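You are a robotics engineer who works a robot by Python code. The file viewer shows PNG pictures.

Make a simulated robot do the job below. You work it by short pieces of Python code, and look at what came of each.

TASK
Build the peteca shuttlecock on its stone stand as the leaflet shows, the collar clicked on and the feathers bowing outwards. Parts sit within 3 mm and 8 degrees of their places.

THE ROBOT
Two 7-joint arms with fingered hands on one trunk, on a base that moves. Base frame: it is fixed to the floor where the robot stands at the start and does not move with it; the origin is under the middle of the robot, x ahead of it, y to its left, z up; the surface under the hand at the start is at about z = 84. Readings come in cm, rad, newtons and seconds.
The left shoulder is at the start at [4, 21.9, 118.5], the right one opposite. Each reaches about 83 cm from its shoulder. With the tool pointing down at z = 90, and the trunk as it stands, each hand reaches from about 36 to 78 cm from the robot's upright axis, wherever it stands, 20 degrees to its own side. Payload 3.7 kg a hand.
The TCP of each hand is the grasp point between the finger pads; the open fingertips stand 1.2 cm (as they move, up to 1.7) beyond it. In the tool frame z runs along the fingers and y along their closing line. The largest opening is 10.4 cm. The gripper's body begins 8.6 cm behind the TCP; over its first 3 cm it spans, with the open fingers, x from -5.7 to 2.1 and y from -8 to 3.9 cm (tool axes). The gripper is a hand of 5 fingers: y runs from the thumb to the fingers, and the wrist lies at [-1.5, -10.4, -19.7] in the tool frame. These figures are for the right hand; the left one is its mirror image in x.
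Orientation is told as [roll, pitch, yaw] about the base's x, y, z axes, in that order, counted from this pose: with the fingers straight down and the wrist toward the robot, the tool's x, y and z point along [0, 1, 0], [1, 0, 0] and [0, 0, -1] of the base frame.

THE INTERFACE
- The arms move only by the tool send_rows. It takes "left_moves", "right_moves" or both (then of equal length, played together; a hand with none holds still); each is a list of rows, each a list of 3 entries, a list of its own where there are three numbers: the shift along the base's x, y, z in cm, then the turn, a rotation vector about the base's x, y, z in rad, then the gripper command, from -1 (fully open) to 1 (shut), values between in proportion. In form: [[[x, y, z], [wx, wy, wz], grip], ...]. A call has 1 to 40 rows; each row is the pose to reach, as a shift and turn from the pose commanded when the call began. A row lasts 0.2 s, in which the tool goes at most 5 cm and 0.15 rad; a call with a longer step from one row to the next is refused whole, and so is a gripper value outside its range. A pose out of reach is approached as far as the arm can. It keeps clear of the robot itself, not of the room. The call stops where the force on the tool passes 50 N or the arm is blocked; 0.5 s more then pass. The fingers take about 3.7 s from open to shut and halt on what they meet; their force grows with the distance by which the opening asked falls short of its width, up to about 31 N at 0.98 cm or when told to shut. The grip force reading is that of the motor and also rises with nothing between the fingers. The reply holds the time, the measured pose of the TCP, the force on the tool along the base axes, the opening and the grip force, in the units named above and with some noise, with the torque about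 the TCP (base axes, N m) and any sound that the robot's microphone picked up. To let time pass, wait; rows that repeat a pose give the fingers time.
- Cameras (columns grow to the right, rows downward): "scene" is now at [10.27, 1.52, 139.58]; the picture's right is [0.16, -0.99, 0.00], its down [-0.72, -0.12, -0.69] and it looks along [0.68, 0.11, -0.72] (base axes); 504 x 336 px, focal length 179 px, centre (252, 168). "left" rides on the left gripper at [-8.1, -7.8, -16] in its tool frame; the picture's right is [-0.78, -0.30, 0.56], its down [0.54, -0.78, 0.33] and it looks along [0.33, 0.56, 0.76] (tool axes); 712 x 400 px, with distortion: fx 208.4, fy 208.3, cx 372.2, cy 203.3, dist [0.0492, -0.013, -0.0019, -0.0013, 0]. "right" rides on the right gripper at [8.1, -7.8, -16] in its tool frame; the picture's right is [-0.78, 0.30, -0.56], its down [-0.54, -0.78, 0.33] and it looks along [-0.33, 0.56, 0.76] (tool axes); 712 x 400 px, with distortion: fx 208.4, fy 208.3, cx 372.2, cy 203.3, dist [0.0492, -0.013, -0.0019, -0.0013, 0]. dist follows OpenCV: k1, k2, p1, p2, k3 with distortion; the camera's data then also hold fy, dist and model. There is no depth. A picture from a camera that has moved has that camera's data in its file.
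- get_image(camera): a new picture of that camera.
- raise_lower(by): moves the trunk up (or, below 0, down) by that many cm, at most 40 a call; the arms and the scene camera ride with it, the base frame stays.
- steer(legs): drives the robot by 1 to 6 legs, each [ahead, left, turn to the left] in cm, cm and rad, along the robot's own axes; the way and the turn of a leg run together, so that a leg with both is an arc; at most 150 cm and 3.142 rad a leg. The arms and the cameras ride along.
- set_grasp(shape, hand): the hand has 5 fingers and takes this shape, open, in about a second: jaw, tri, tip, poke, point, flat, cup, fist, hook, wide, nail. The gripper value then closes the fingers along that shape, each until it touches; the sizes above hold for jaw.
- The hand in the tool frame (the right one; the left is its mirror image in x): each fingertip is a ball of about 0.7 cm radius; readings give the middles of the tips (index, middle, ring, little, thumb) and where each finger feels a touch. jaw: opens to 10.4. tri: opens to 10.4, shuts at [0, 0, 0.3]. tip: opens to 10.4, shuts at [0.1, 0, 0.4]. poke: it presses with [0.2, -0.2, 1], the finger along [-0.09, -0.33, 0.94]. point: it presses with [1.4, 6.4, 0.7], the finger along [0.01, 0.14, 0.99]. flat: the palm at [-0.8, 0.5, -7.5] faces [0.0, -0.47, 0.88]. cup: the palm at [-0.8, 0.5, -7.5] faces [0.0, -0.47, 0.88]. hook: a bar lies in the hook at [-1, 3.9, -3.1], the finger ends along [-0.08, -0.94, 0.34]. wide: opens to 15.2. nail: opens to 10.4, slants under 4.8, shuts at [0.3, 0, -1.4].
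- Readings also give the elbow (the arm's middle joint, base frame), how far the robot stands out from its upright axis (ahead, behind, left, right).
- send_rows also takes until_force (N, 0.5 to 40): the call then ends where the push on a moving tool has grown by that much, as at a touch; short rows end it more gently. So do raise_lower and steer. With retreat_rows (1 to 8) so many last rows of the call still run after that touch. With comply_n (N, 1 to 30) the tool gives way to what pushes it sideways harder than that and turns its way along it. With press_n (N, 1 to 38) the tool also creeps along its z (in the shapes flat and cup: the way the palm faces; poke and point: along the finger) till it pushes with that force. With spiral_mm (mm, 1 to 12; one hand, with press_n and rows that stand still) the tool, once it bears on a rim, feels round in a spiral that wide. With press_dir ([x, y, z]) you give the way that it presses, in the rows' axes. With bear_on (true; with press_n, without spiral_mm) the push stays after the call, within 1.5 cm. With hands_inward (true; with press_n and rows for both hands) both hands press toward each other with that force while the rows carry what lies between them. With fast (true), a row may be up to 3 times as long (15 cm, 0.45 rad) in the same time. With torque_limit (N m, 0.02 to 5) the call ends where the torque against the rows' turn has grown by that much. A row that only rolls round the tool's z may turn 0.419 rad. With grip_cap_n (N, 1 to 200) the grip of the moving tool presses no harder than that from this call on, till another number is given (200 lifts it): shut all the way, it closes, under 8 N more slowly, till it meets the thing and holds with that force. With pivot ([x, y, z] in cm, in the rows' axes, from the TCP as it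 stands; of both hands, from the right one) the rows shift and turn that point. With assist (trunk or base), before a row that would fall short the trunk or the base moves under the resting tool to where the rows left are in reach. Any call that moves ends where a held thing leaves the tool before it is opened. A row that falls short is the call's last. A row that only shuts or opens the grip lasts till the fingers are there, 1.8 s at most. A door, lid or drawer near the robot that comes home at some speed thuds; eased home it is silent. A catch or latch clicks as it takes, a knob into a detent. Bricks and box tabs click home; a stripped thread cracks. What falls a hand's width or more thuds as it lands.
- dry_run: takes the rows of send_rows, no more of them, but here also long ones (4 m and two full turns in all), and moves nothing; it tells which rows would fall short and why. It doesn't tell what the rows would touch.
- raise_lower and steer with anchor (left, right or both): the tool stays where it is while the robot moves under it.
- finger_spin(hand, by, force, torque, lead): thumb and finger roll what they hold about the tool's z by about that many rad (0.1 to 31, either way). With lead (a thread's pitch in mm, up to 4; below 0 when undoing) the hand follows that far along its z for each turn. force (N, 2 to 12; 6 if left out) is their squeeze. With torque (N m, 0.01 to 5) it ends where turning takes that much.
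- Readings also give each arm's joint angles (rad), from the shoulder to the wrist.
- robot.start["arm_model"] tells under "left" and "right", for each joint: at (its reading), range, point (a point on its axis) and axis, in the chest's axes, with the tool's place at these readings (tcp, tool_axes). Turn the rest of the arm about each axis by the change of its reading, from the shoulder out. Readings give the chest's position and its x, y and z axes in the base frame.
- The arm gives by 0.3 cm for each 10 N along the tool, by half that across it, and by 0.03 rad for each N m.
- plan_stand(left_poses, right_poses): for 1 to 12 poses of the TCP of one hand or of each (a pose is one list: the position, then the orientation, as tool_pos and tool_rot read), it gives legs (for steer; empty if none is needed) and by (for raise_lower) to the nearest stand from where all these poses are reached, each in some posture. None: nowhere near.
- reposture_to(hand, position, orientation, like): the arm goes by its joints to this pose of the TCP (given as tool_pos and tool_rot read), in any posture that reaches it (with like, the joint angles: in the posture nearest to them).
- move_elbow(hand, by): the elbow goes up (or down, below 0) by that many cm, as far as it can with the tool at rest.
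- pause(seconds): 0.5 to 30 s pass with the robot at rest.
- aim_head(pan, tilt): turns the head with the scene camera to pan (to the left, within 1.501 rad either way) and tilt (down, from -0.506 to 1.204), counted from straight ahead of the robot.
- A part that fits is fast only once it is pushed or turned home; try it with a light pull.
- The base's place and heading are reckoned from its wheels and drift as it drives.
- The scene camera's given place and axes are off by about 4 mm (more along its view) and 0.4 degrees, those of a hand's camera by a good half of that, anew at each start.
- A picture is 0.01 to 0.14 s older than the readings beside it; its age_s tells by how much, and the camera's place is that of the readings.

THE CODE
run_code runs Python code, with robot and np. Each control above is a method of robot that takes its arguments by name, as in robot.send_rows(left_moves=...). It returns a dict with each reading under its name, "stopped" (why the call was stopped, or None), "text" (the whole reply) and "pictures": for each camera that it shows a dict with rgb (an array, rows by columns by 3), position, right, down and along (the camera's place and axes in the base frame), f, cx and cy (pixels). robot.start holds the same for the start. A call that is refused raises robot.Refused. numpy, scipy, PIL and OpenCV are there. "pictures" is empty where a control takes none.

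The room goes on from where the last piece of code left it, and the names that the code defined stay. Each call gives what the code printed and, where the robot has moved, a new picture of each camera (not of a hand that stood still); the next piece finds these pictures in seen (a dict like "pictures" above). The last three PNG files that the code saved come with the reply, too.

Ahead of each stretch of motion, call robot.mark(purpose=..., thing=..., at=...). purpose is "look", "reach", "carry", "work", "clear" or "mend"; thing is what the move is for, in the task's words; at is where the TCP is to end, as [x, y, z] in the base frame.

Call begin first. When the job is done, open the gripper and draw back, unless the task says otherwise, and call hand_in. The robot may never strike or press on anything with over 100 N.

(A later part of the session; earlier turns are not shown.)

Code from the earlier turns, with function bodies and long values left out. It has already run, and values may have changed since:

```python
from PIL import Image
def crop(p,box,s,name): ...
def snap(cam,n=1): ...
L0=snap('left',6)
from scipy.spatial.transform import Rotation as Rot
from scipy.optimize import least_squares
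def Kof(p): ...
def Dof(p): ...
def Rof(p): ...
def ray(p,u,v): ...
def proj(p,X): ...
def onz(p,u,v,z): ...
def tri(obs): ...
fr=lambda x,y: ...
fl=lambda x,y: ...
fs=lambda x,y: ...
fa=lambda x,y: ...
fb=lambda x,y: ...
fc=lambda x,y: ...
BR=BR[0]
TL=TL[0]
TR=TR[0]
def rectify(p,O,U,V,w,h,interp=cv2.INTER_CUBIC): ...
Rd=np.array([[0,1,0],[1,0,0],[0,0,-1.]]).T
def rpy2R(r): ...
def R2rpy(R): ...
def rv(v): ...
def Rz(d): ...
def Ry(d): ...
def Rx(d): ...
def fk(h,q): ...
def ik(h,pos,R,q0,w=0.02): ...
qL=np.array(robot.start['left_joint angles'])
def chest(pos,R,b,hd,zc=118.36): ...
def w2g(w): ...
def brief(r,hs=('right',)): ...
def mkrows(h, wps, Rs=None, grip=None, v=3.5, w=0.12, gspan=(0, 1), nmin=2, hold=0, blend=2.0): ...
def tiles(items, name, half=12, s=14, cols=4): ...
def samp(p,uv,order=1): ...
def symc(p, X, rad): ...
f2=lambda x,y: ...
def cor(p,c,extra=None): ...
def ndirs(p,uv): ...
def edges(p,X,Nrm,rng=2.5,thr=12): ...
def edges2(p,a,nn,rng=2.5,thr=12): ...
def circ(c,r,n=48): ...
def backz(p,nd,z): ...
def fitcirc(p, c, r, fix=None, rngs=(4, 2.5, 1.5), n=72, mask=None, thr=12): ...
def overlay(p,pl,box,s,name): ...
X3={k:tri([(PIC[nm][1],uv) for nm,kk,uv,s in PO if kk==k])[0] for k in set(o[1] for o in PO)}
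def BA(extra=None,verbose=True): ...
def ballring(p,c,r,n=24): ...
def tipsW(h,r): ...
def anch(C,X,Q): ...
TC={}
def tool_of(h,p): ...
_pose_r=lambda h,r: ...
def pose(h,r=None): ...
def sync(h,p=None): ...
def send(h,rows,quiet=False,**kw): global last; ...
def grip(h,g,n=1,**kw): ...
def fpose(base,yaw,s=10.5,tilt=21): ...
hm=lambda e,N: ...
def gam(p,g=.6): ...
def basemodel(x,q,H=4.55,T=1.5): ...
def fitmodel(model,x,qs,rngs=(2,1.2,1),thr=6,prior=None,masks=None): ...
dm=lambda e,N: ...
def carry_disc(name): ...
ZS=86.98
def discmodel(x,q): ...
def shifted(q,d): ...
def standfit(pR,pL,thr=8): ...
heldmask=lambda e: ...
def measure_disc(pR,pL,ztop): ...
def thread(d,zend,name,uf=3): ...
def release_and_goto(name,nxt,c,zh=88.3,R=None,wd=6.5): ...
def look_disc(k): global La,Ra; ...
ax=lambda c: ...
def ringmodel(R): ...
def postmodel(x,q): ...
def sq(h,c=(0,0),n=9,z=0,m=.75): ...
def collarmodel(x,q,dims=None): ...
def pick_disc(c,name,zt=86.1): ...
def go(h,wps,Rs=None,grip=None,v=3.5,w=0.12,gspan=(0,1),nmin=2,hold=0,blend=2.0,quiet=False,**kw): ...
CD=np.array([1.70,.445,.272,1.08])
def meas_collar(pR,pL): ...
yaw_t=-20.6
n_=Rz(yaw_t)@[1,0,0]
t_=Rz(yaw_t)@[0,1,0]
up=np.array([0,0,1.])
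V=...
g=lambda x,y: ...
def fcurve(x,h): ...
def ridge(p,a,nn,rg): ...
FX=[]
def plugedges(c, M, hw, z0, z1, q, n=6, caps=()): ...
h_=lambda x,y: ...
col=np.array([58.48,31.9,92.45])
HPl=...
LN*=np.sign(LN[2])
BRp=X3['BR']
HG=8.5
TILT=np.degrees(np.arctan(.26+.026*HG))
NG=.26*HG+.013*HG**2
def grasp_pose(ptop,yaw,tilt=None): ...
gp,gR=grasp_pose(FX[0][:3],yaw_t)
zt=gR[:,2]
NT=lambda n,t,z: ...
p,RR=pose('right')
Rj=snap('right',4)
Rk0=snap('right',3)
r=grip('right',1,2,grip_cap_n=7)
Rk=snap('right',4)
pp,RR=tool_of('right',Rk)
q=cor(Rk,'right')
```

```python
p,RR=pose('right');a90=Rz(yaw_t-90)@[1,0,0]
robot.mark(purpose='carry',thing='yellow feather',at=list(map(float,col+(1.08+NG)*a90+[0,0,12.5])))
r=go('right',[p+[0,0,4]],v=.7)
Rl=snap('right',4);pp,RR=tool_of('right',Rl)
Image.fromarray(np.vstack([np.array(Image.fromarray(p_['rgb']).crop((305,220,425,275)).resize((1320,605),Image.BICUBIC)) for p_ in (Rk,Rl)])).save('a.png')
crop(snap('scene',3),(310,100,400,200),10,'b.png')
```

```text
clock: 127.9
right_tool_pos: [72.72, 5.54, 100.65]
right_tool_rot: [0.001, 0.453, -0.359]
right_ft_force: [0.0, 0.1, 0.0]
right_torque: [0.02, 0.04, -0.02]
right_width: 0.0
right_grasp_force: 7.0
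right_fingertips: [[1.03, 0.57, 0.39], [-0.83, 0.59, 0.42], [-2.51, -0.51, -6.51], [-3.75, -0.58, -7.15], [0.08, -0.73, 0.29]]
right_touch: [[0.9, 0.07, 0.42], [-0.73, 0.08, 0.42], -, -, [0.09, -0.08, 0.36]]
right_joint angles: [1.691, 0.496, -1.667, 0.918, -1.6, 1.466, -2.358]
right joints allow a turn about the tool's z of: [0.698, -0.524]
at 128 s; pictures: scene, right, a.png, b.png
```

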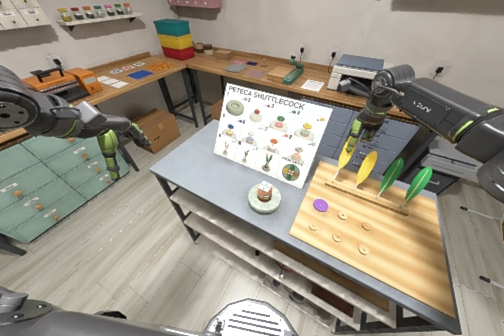

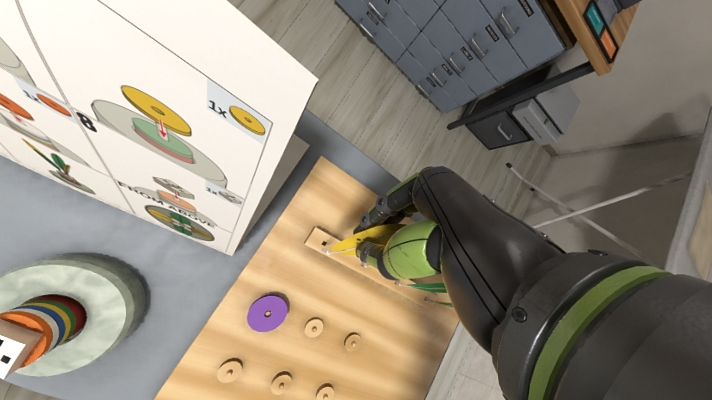

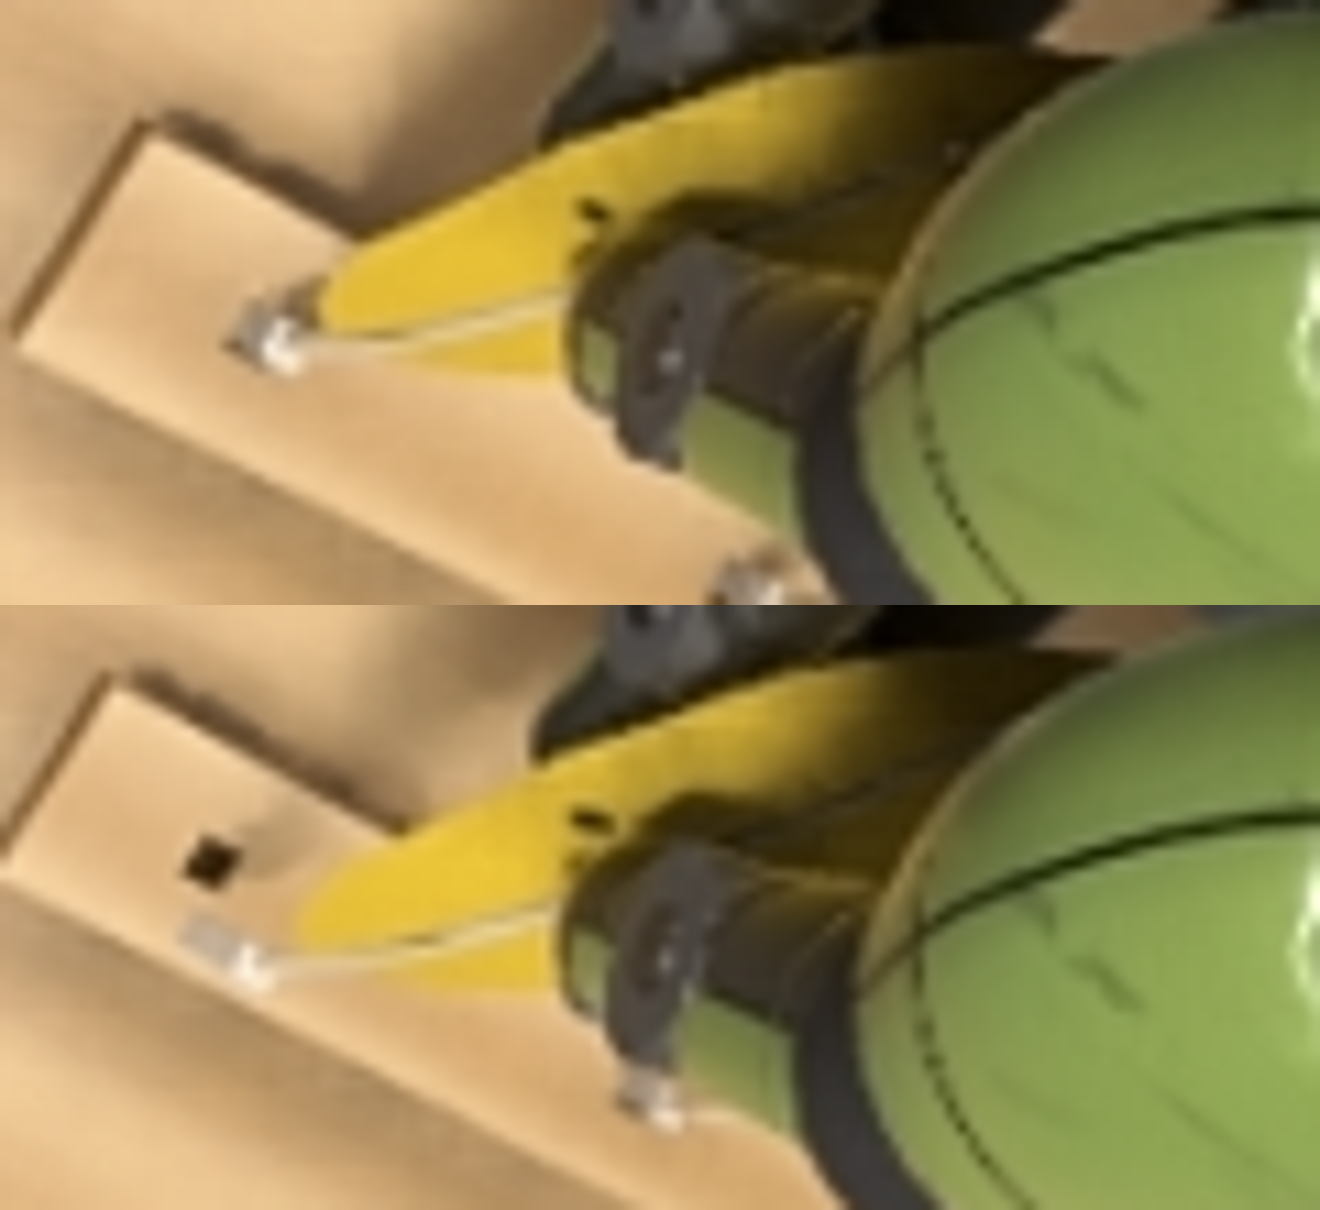

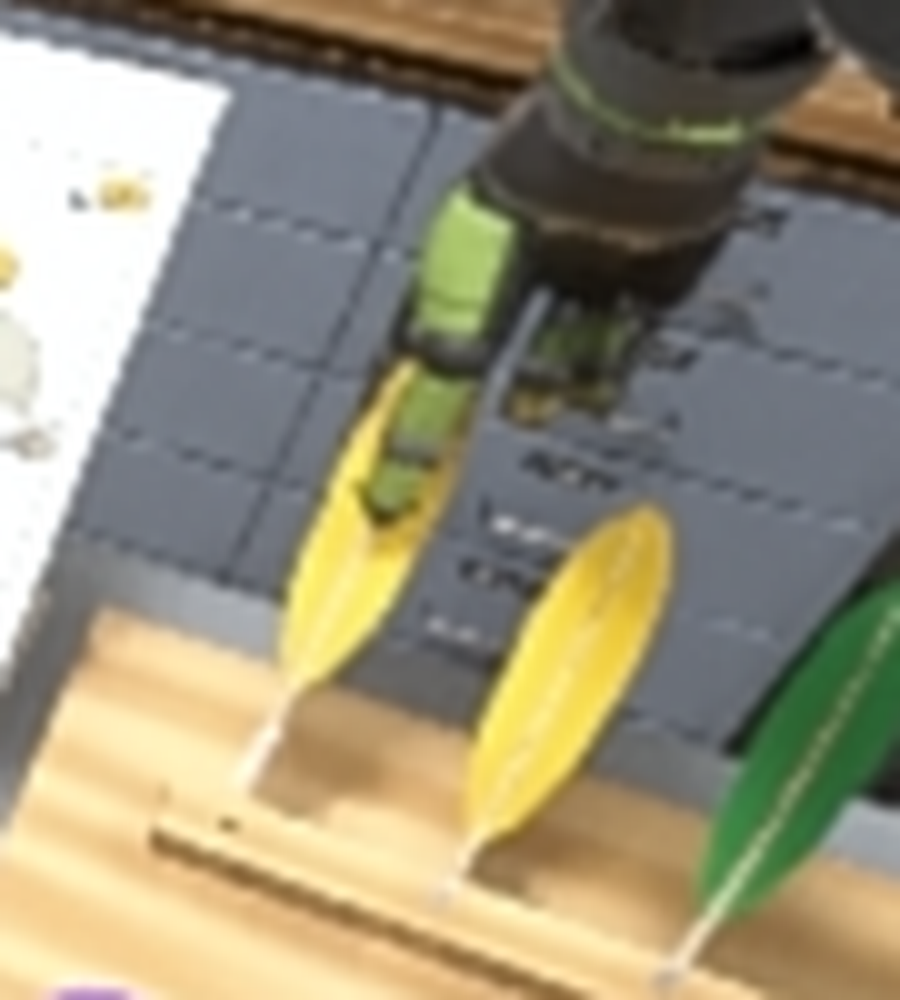

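```python
sync('left')
RL=Rz(-7)@Ry(-42)@Rd;cam=col+14*(Rz(yaw_t+163)@[1,0,0])+[0,0,5.7];pL=cam-RL@TC['left'][0]
M=(RL@TC['left'][1]).T;W=HPl@RL.T+pL
print(pL,proj(dict(L0,position=cam,right=M[0],down=M[1],along=M[2]),[col,col+[0,0,6]]),W[:,2].min(),np.linalg.norm(W[:,:2]-col[:2],axis=1).min(),((W-BRp)@LN).min())
robot.mark(purpose='look',thing='sockets in the collar',at=list(map(float,pL)))
r=go('left',[pL],[RL],w2g(4.0),v=3.2,quiet=True,gspan=(0,.3))
assert not r['stopped']
Lm=snap('left',4)
YC=-21.2
def hover_pose(k,gap=1.3,dr=0.3,dtilt=0.):
    yaw=YC+k;a=Rz(yaw)@[1,0,0];return grasp_pose(col+(1.08+dr)*a+[0,0,gap+2.6],yaw,TILT+dtilt)
hp,hR=hover_pose(-90);p,RR=pose('right')
robot.mark(purpose='carry',thing='yellow feather',at=list(map(float,hp)))
r=go('right',[NT(54,33,105.5),hp+[0,0,1.2],hp],[Rz(-35)@gR,hR,hR],v=3,w=.13,blend=1.2)
Rn=snap('right',5);Ln=snap('left',5)
crop(gam(Rn,.8),(290,215,380,285),14,'a.png');crop(Ln,(500,20,660,220),6,'b.png')
```

```text
[64.778 46.437 91.449] [[610.79  121.241]
 [551.397  -5.229]] 87.35267618632895 13.805023849680339 9.827988423616647
clock: 134.8
right_tool_pos: [57.0, 27.51, 105.3]
right_tool_rot: [0.0, 0.448, -1.937]
right_ft_force: [0.0, 0.6, 0.3]
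right_torque: [0.0, -0.02, 0.02]
right_width: 0.0
right_grasp_force: 7.0
right_fingertips: [[0.88, 0.57, 0.37], [-0.75, 0.71, 0.41], [-2.5, -0.47, -6.43], [-3.75, -0.58, -7.15], [0.11, -0.64, 0.31]]
right_touch: [[0.93, 0.06, 0.41], [-0.77, 0.18, 0.4], -, -, [0.15, -0.07, 0.33]]
right_joint angles: [1.88, 0.257, -1.684, 1.539, -1.262, 1.745, 0.056]
right joints allow a turn about the tool's z of: [3.491, -4.363]
at 135 s; pictures: scene, right, left, a.png, b.png
```

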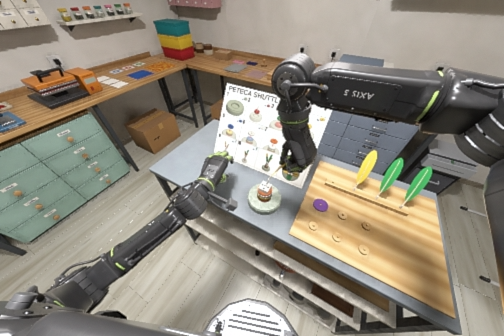

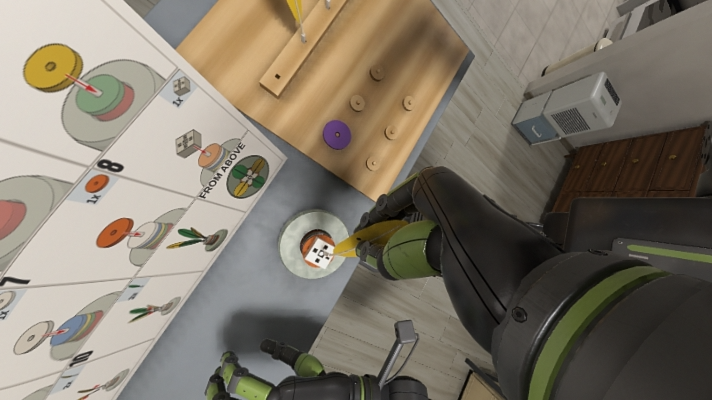

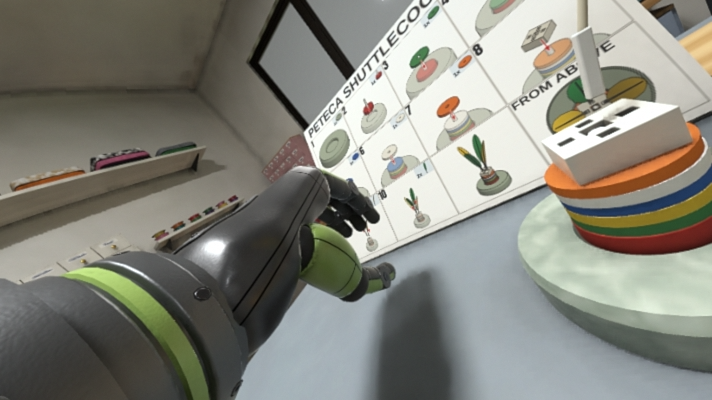

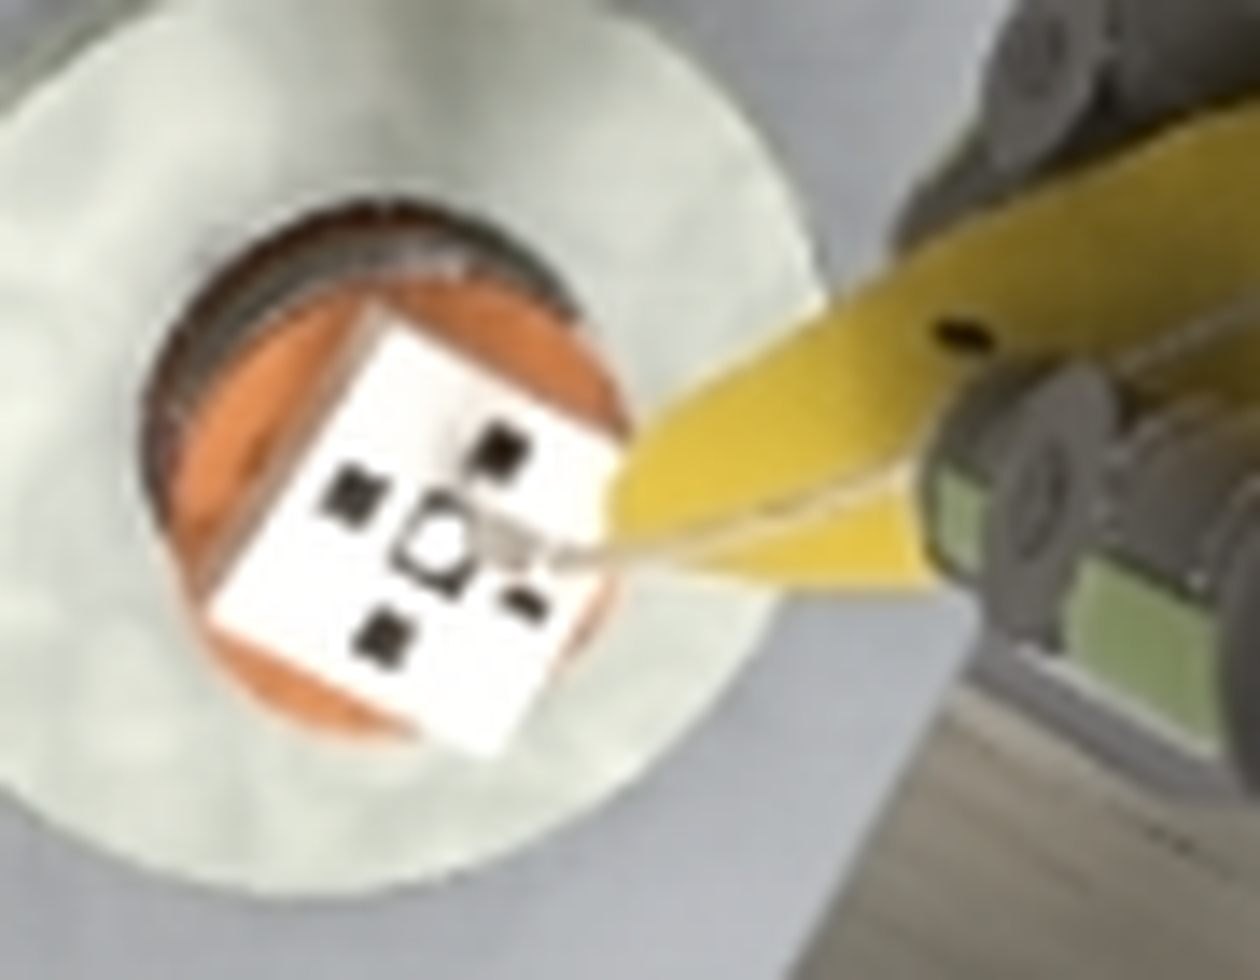

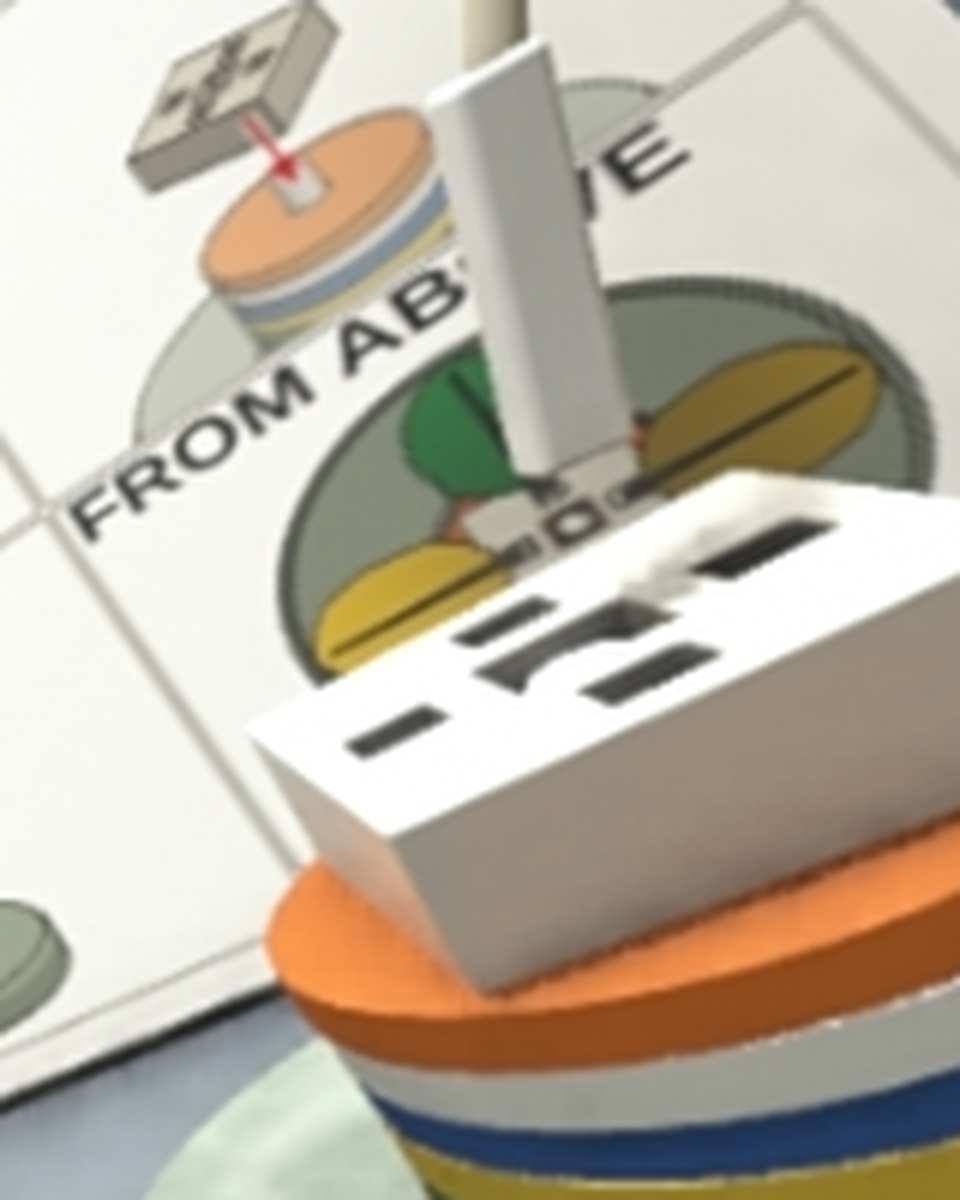

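```python
# work frame = collar frame: origin at its top centre, x along n (far), y left, z up
def to_col(q,x6):
    M=rv([x6[4],x6[5],0])@rv([0,0,x6[3]]);o=dict(q);o['position']=M.T@(q['position']-x6[:3])
    for a in('right','down','along'): o[a]=M.T@q[a]
    return o,M
def collarL(x,q):
    X,T=collarmodel(x,q);M=rv([x[4],x[5],0])@rv([0,0,x[3]]);H=(x[6] if len(x)>6 else CD[0])
    E=np.array([[sx*H,sy*H,z] for sx,sy in((1,1),(-1,1),(-1,-1)) for z in np.linspace(-.2,-1.2,6)])
    return np.vstack([X,E@M.T+x[:3]]),np.vstack([T,np.tile(M[:,2],(len(E),1))])
ql=cor(Ln,'left');q=cor(Rn,'right')
c0=onz(ql,500+573/6,20+645/6,92.45);print(c0)
xl,es,sd=fitmodel(collarL,[*c0,np.radians(YC),0,0,*CD],[ql],rngs=(5,3,2,1.2),thr=15,prior=lambda y:np.r_[y[4:6]/.006,(y[6]-1.705)/.002]);print(xl,np.degrees(xl[3:6]),sd)
overlay(Ln,[es[0],proj(ql,collarL(xl,ql)[0])],(530,85,712,195),8,'a.png')
xr,es,sd=fitmodel(collarmodel,[*onz(q,290+443/14,215+545/14,92.45),np.radians(YC),0,0],[q],rngs=(2,1.2,1),thr=15,prior=lambda y:np.r_[y[4:6]/.004,(y[2]-92.45)/.1]);print(xr,np.degrees(xr[3:]),sd)
overlay(Rn,[es[0],proj(q,collarmodel(xr,q)[0])],(300,230,345,275),22,'b.png')
crop(Ln,(555,0,635,115),10,'c.png')
```

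```text
[58.321 32.024 92.45 ]
[58.667 31.811 92.292 -0.371 -0.013 -0.013  1.705  0.456  0.281  1.082] [-21.238  -0.751  -0.723] [0.022 0.015 0.011 0.002 0.003 0.003 0.002 0.008 0.004 0.006]
[58.392 31.831 92.537 -0.37   0.     0.   ] [-21.175   0.02    0.004] [0.024 0.028 0.121 0.007 0.004 0.004]
at 135 s; pictures: a.png, b.png, c.png
```

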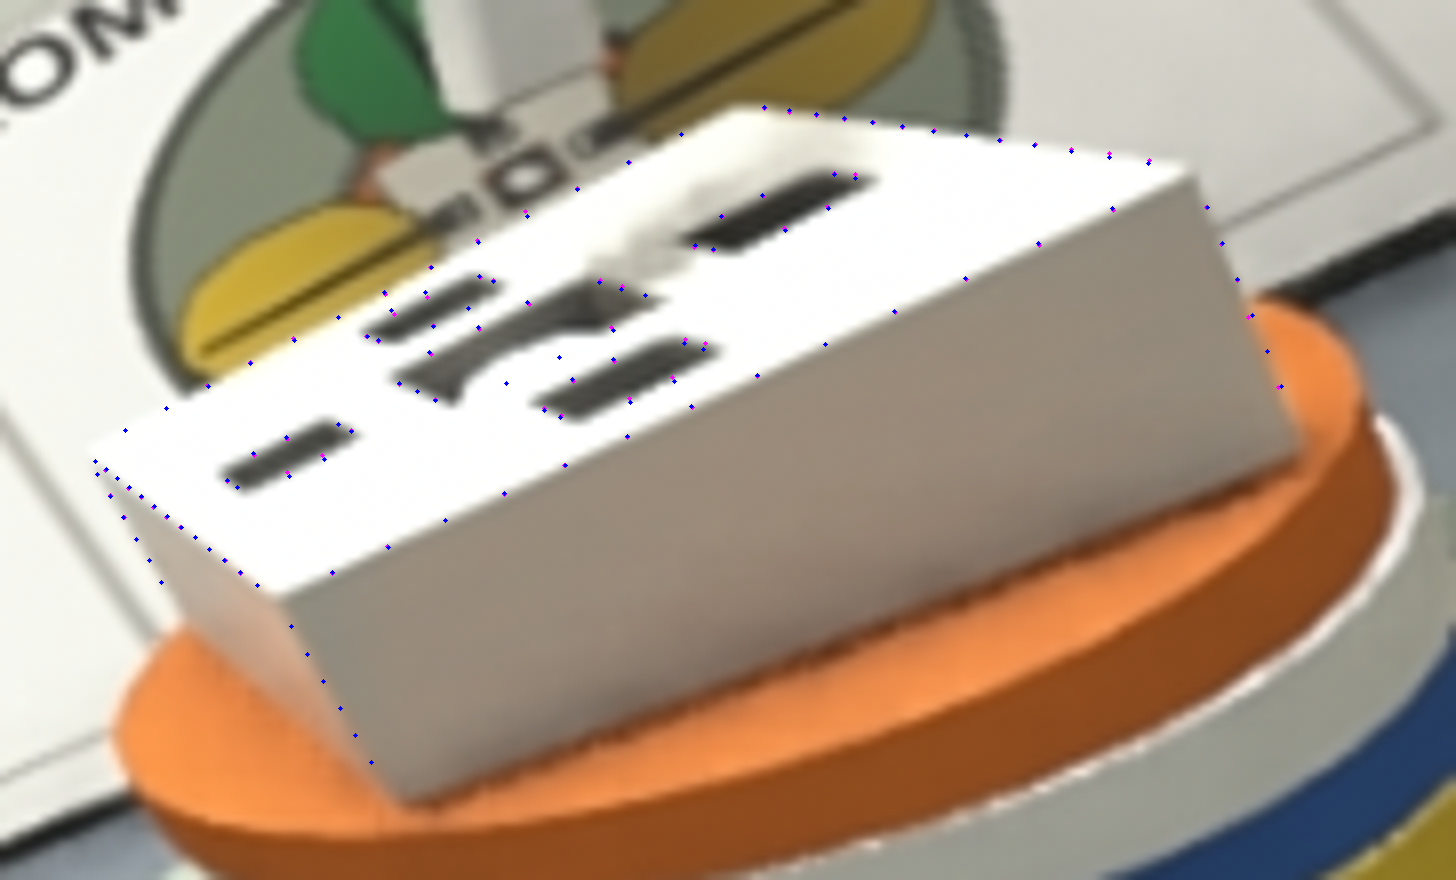

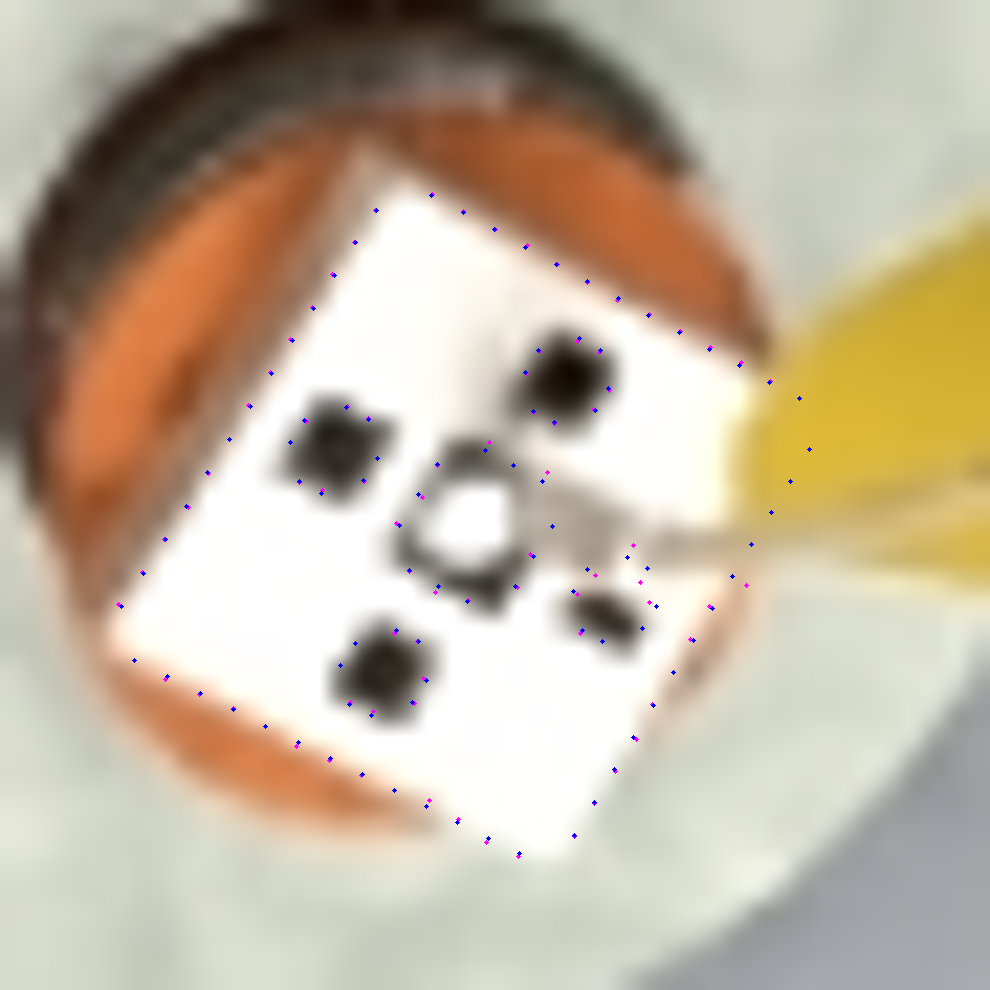

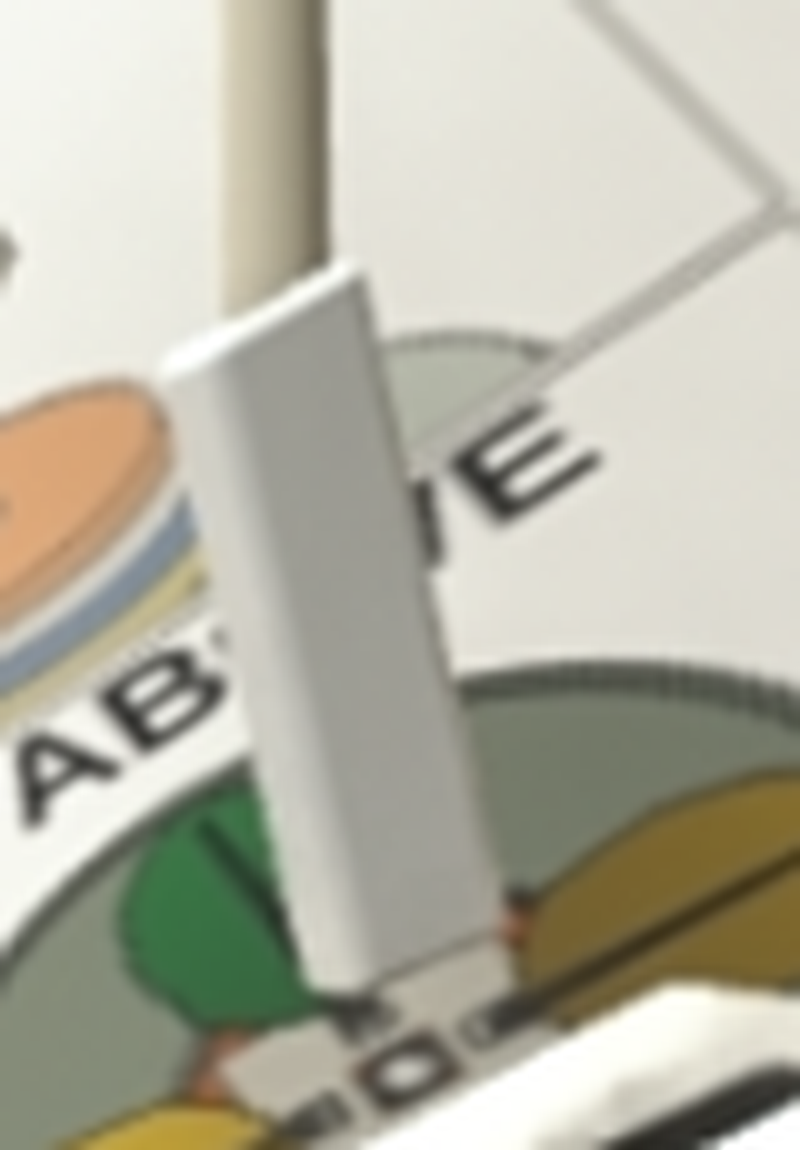

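```python
CD=np.array([1.705,.452,.278,1.082])
hh=np.arange(2.25,13.3,.25);Wd=[]
for k,i in (('Rd1',0),('Rd1',1),('Ra',0),('Ra',1),('R2',2),('R2',3),('Rblue',1),('Rblue',2),('Re',1)):
    qq=V[k];s=np.arange(-2.4,2.41,.02);row=[]
    for h in hh:
        uv=proj(qq,fcurve(FX[i],[h])+np.outer(s,t_));c=samp(qq,uv)
        if uv[:,1].min()<1: row.append(np.nan);continue
        f=(c[:,1]-c[:,2]) if i<2 else (c[:,1]-c[:,0]);bg=np.r_[f[:8],f[-8:]].mean();m=np.where(f>(np.percentile(f,97)+bg)/2)[0]
        row.append((s[m[-1]]-s[m[0]])/2)
    Wd.append(row)
WV=np.nanmedian(Wd,0);print(np.c_[hh,WV,np.nanstd(Wd,0)][::3].T)
def fshape(h,s,delta):
    h=np.array(h,float);P=np.c_[.26*h+.013*h*h,s+0*h,h];return P@Ry(-delta).T
def fM(x,k): return rv([x[3],x[4],0])@Rz(k)@rv([0,0,x[5]])
def regR(p,fixz=None):
    q=cor(p,'right');pp,RR=tool_of('right',p)
    c,r,e,m=fitcirc(q,[58.47,31.87,ZS],5.7,fix='r',rngs=(3,2,1.2),mask=lambda e,N:(e[:,0]<338),thr=8)
    xr,es,sd=fitmodel(collarmodel,[*(c+COFF),np.radians(YC),0,0],[q],rngs=(1.5,1.,1),thr=15,prior=lambda y:np.r_[y[4:6]/.002,(y[2]-c[2]-5.52)/.08])
    qc,M=to_col(q,xr);return qc,M.T@(pp-xr[:3]),M.T@RR,M,xr,c
COFF=np.array([.02,.06,5.52])
def regL(p):
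    global XL
    ql=cor(dict(p,**{a:Ln[a] for a in('position','right','down','along')}),'left')
    XL,es,sd=fitmodel(collarL,XL,[ql],rngs=(3,2,1.2),thr=15,prior=lambda y:(y[4:6]+.013)/.004);return to_col(ql,XL)[0]
XL=xl[:6].copy();Ln0=Ln
qlc=regL(Ln);qrc,tp,tR,Mc,xr,cst=regR(Rn);print(xr,cst,XL,qlc['position'],qrc['position'],tp)
g=lambda x,y:(555+x/10,y/10)
cor_obs=[((1,1,0),g(160,368)),((-1,-1,0),g(364,262)),((-1,1,0),g(220,368)),((1,1,1),g(305,988)),((-1,1,1),g(355,997)),((-1,-1,1),g(504,928))]
def f(y):
    M=fM(y,-90);hw,L,de=y[6:9];Mk=M@Rz(90);res=[]
    for (sx,sy,b),uv in cor_obs: res.append((proj(qlc,y[:3]+Mk@[sx*hw,sy*hw,-b*L])[0]-uv)/.7)
    res.append((proj(qrc,y[:3])[0]-[328.6,255.3])/.7)
    res.append((tR.T@(y[:3]+M@fshape([HG],0,de)[0]-tp)-[-.05,.1,.35])/[.1,.1,.2]);res.append([y[5]/.05,(hw-.23)/.01])
    return np.concatenate(res)
s=least_squares(f,[0,-.8,3.8,0,0,0,.23,2.4,4],x_scale='jac');y=s.x;print(y,np.degrees(y[3:6]),s.fun.round(1));print('tip',y[:3]+fM(y,-90)@[0,0,-y[7]])
M=fM(y,-90)
overlay(gam(Rn,.8),[proj(qrc,y[:3]+fshape(np.arange(0,9,.5),0,y[8])@M.T)]+[proj(qrc,y[:3]+fshape(hh,sg*WV,y[8])@M.T) for sg in(1,-1)],(300,210,410,275),12,'a.png')
```

```text
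[[ 2.25   3.     3.75   4.5    5.25   6.     6.75   7.5    8.25   9.     9.75  10.5   11.25  12.    12.75 ]
 [ 0.55   0.84   1.06   1.25   1.45   1.52   1.56   1.6    1.63   1.67   1.64   1.56   1.445  1.27   0.9  ]
 [ 0.067  0.044  0.034  0.043  0.044  0.071  0.031  0.023  0.019  0.022  0.024  0.025  0.016  0.025  0.044]]
[58.368 31.858 92.416 -0.369  0.     0.   ] [58.298 31.785 86.79 ] [58.669 31.809 92.291 -0.371 -0.014 -0.013] [-13.446   3.367   5.912] [ 8.434 -4.472 30.805] [ 0.22  -4.64  12.787]
[ 0.189 -0.955  4.025  0.158 -0.008  0.014  0.236  2.769  6.044] [ 9.032 -0.472  0.822] [ 0.3  0.8  0.2  1.  -1.  -1.6 -0.  -0.2  0.4 -0.3 -0.2  0.4  1.1 -1.1 -0.2  0.   0.4  0.3  0.6]
tip [ 0.212 -0.52   1.29 ]
at 135 s; pictures: a.png
```

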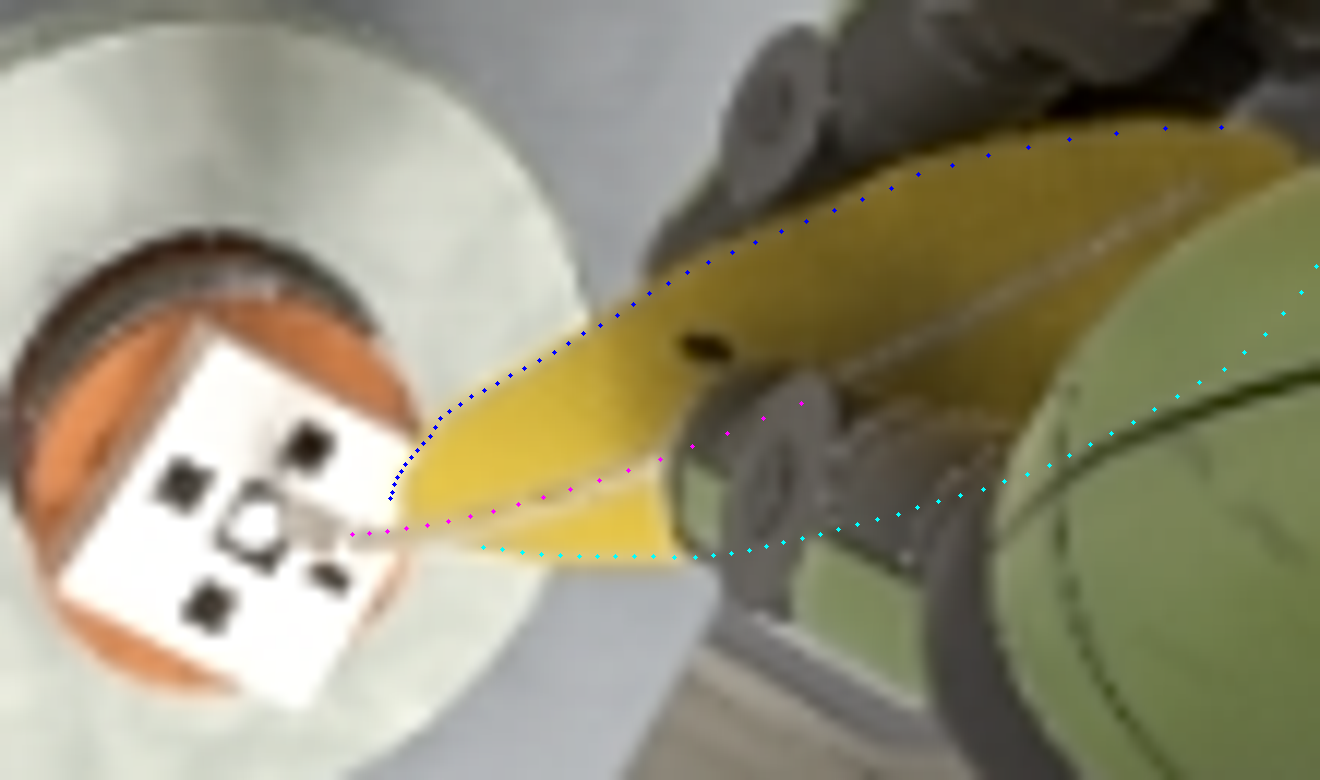

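```python
FP=dict(hw=.228,L=2.8,de=6.)
def fmodelL(y,k,q,zmin=.08,hw=None,L=None,de=None):
    hw=hw or FP['hw'];L=L or FP['L'];de=FP['de'] if de is None else de
    M=fM(y,k);Mk=M@Rz(-k);X=[];T=[]
    for sx,sy in((1,1),(-1,-1)):
        for z in np.linspace(-.15,-L+.15,18): X.append([sx*(hw-.02),sy*hw,z]);T.append([0,0,1.])
    for z in (0,-L):
        for u in np.linspace(-.6,.6,5): X.append([-hw,u*hw,z]);T.append([0,1.,0])
    for u in (-.3,.3): X.append([u*hw,hw,-L]);T.append([1.,0,0])
    X=np.array(X)@Mk.T+y[:3];T=np.array(T)@Mk.T
    return X,T
def fit_feather(y,k,qlc,qrc,tp,tR,free=False,green=False,rngs=(2.5,1.5,1.),show=True,pinch=True):
    y=np.r_[y[:6],FP['hw'],FP['L'],FP['de']];hr=np.r_[np.arange(2.6,6.3,.25),np.arange(9.5,12.3,.25)]
    m1=(hh>2.9)&(hh<12.6);m2=(hh>3.2)&(hh<5.4)
    def pts(y):
        M=fM(y,k);F=lambda h,s:y[:3]+fshape(h,s,y[8])@M.T
        return [(qlc,fmodelL(y,k,qlc,hw=y[6],L=y[7],de=y[8])[0]),(qrc,F(hr,0)),(qrc,F(hh[m1],WS[m1])),(qrc,F(hh[m2],-WS[m2]))]
    for rg in rngs:
        D=[]
        for j,(q,X) in enumerate(pts(y)):
            a=proj(q,X)
            tt=proj(q,X+.01*fmodelL(y,k,q)[1])-a if j==0 else np.gradient(a,axis=0)
            tt/=np.linalg.norm(tt,axis=1)[:,None];nn=np.c_[tt[:,1],-tt[:,0]]
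            if j==1:
                s=np.arange(-3,3.01,.125);b=samp(q,a[:,None]+s[None,:,None]*nn[:,None])[...,0 if green else 2];w=np.clip(b-(b.max(1)+b.min(1))[:,None]/2,0,None)
                e=a+nn*((w@s)/np.maximum(w.sum(1),1e-9))[:,None];ok=b.max(1)-np.maximum(b[:,0],b[:,-1])>8
            else: e,ok=edges2(q,a,nn,rg*(2 if j==0 and rg>2 else 1),10)
            if j==0: ok&=X[:,2]>.08
            D.append((e,nn,ok))
        def f(z):
            res=[(((proj(q,X)-e)*nn).sum(1))[ok]/sg for (q,X),(e,nn,ok),sg in zip(pts(z),D,(.4,.5,.6,.6))]
            if pinch: res.append((tR.T@(z[:3]+fM(z,k)@fshape([HG],0,z[8])[0]-tp)-[-.05,.1,.35])/[.15,.12,.3])
            res.append([z[5]/.06]);res.append((z[6:]-[FP['hw'],FP['L'],FP['de']])/([.02,.1,2] if free else [.003,.005,.15]))
            return np.concatenate(res)
        s=least_squares(f,y,loss='cauchy',x_scale='jac');y=s.x
    sd=np.sqrt(np.diag(np.linalg.pinv(s.jac.T@s.jac)));M=fM(y,k);tip=y[:3]+M@[0,0,-y[7]]
    print('top',y[:3],'tilt/yaw',np.degrees(y[3:6]),'dims',y[6:],'sd',sd[:3],'cost',round(s.cost,1));print('tip-socket',tip-Rz(k)@[CD[3],0,0],'pinch in tool',tR.T@(y[:3]+M@fshape([HG],0,y[8])[0]-tp),'tip in tool',tR.T@(tip-tp))
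    if show:
        P=pts(y);sk=np.array([Rz(k)@[CD[3]+a*CD[2],b*CD[2],0] for a in(1,-1) for b in(1,-1)]);cn=np.array([y[:3]+M@[a*y[6],b*y[6],z] for a in(1,-1) for b in(1,-1) for z in(0,-y[7])])
        overlay(gam(qrc,.9),[np.vstack([e[ok] for e,nn,ok in D[1:]]),np.vstack([proj(q,X) for q,X in P[1:]]),proj(qrc,sk),proj(qrc,cn)],(305,222,375,272),18,'a.png')
        overlay(qlc,[D[0][0][D[0][2]],proj(qlc,P[0][1]),proj(qlc,sk),proj(qlc,cn*[1,1,0])[1::2]],(505,10,675,165),7,'b.png')
    return y,tip
WS=np.polyval(np.polyfit(hh,WV,6),hh)
y,tip=fit_feather(y,-90,qlc,qrc,tp,tR,free=True)
```

```text
top [ 0.022 -0.89   4.035] tilt/yaw [9.167 1.207 1.126] dims [0.242 2.726 6.164] sd [0.03  0.011 0.008] cost 15.2
tip-socket [-0.035  0.626  1.345] pinch in tool [0.026 0.042 0.457] tip in tool [-0.254  1.166 12.127]
at 135 s; pictures: a.png, b.png
```

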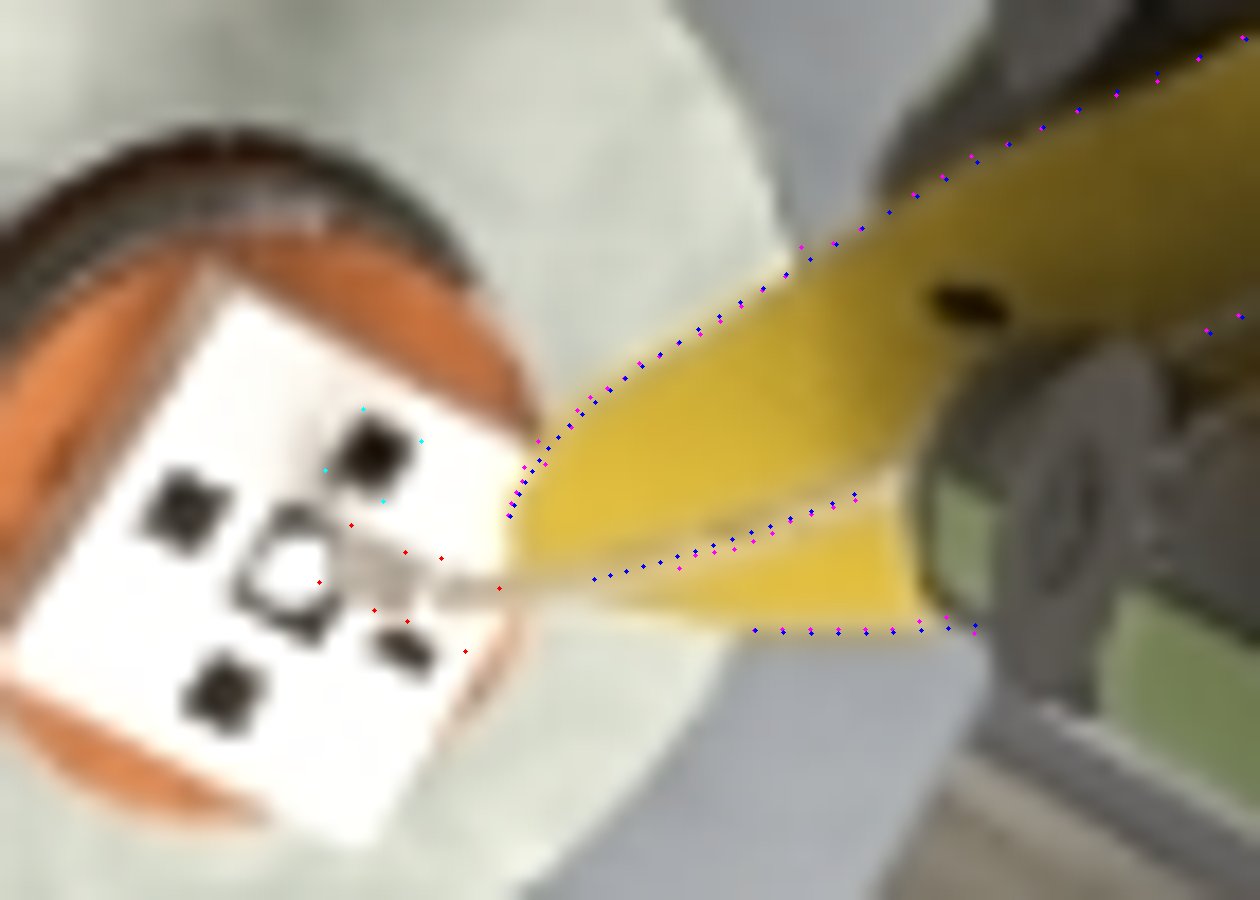

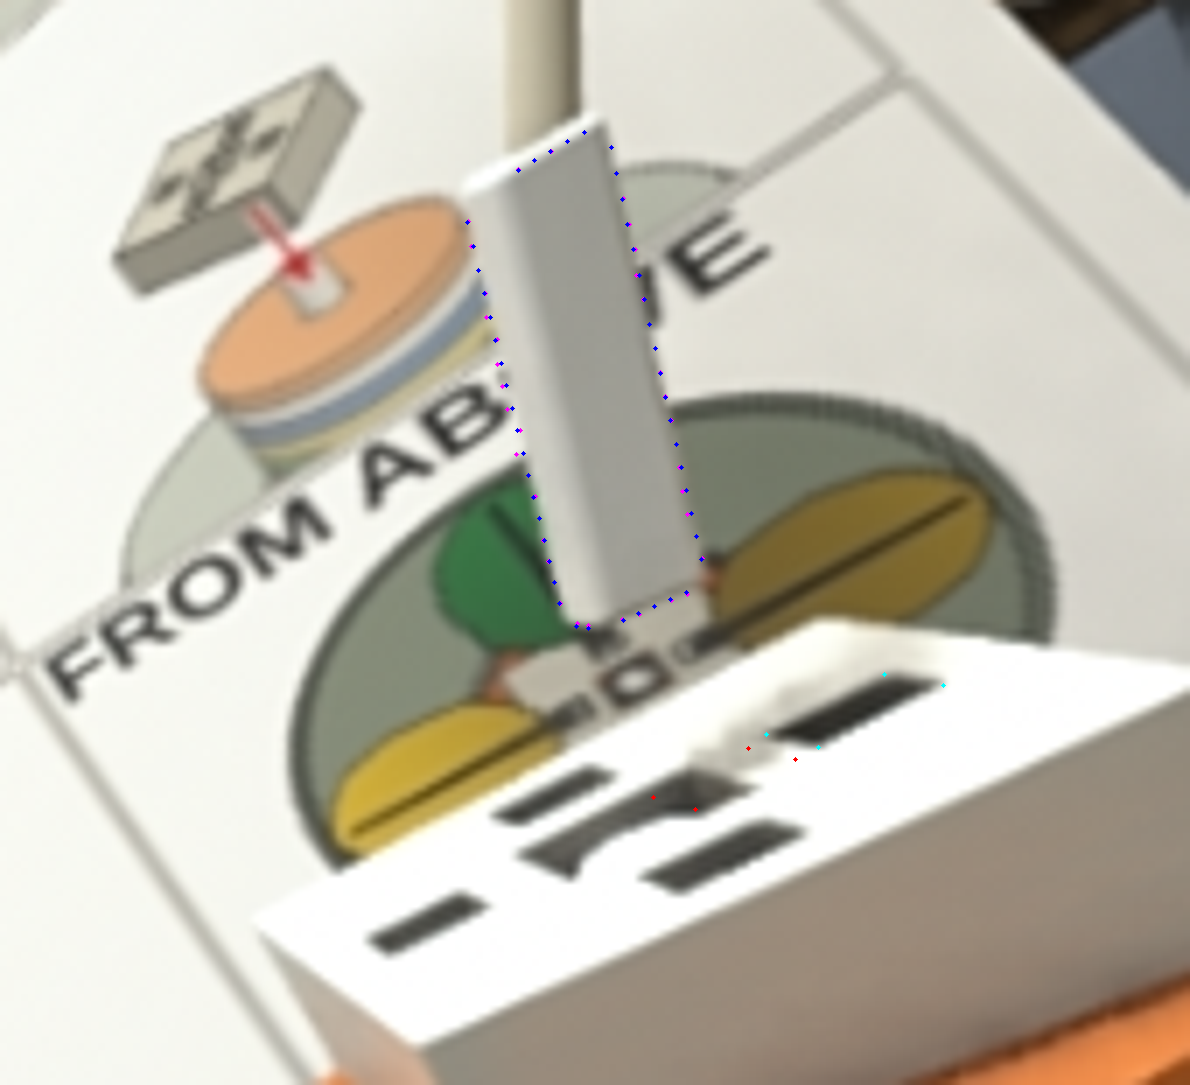

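```python
FP.update(hw=.24,L=2.73,de=6.15)
def align(y,tip,k,gap,lean=1.0,rot=True,v=.45):
    # rigid motion (collar frame) taking the feather to the wanted pose; returns the predicted state
    Mw=Rz(k)@Ry(lean);M=fM(y,k);D=Mw@M.T if rot else np.eye(3);tw=Rz(k)@[CD[3],0,gap]
    tp2=tw+D@(tp-tip);p,RR=pose('right')
    r=go('right',[p+Mc@(tp2-tp)],[Mc@D@Mc.T@RR],v=v,w=.05,quiet=True,nmin=3)
    M2=D@M;rvv=Rot.from_matrix(M2@Rz(-k)).as_rotvec()
    return np.r_[tw+M2@[0,0,FP['L']],rvv]
def observe(y0,k,green=False,n=4,**kw):
    global Rn,Lq,qlc,qrc,tp,tR,Mc,COFF,YC
    Rn=snap('right',n);Lq=snap('left',n);sync('right',Rn)
    qlc=regL(Lq);qrc,tp,tR,Mc,xr,cst=regR(Rn);print('collar',xr[:3]-cst,np.degrees(xr[3]),'L',XL[:3],np.degrees(XL[3:]),'tcp',tp)
    return fit_feather(y0,k,qlc,qrc,tp,tR,green=green,**kw)
sync('right',Rn)
robot.mark(purpose='carry',thing='yellow feather',at=list(map(float,col+3.3*a90+[0,0,10.4])))
y1=align(y,tip,-90,.35)
y,tip=observe(y1,-90)
```

```text
collar [-0.011  0.137  5.302] -20.928871116769905 L [58.713 31.76  92.271] [-21.225  -0.6    -0.701] tcp [ 0.011 -3.498 12.601]
top [-0.09  -1.039  2.996] tilt/yaw [ 1.236  0.377 -1.683] dims [0.241 2.731 6.213] sd [0.029 0.011 0.018] cost 13.3
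tip-socket [-0.108  0.102  0.266] pinch in tool [-0.129  0.205  0.838] tip in tool [-0.452  1.339 12.511]
at 136 s; pictures: scene, right, a.png, b.png
```

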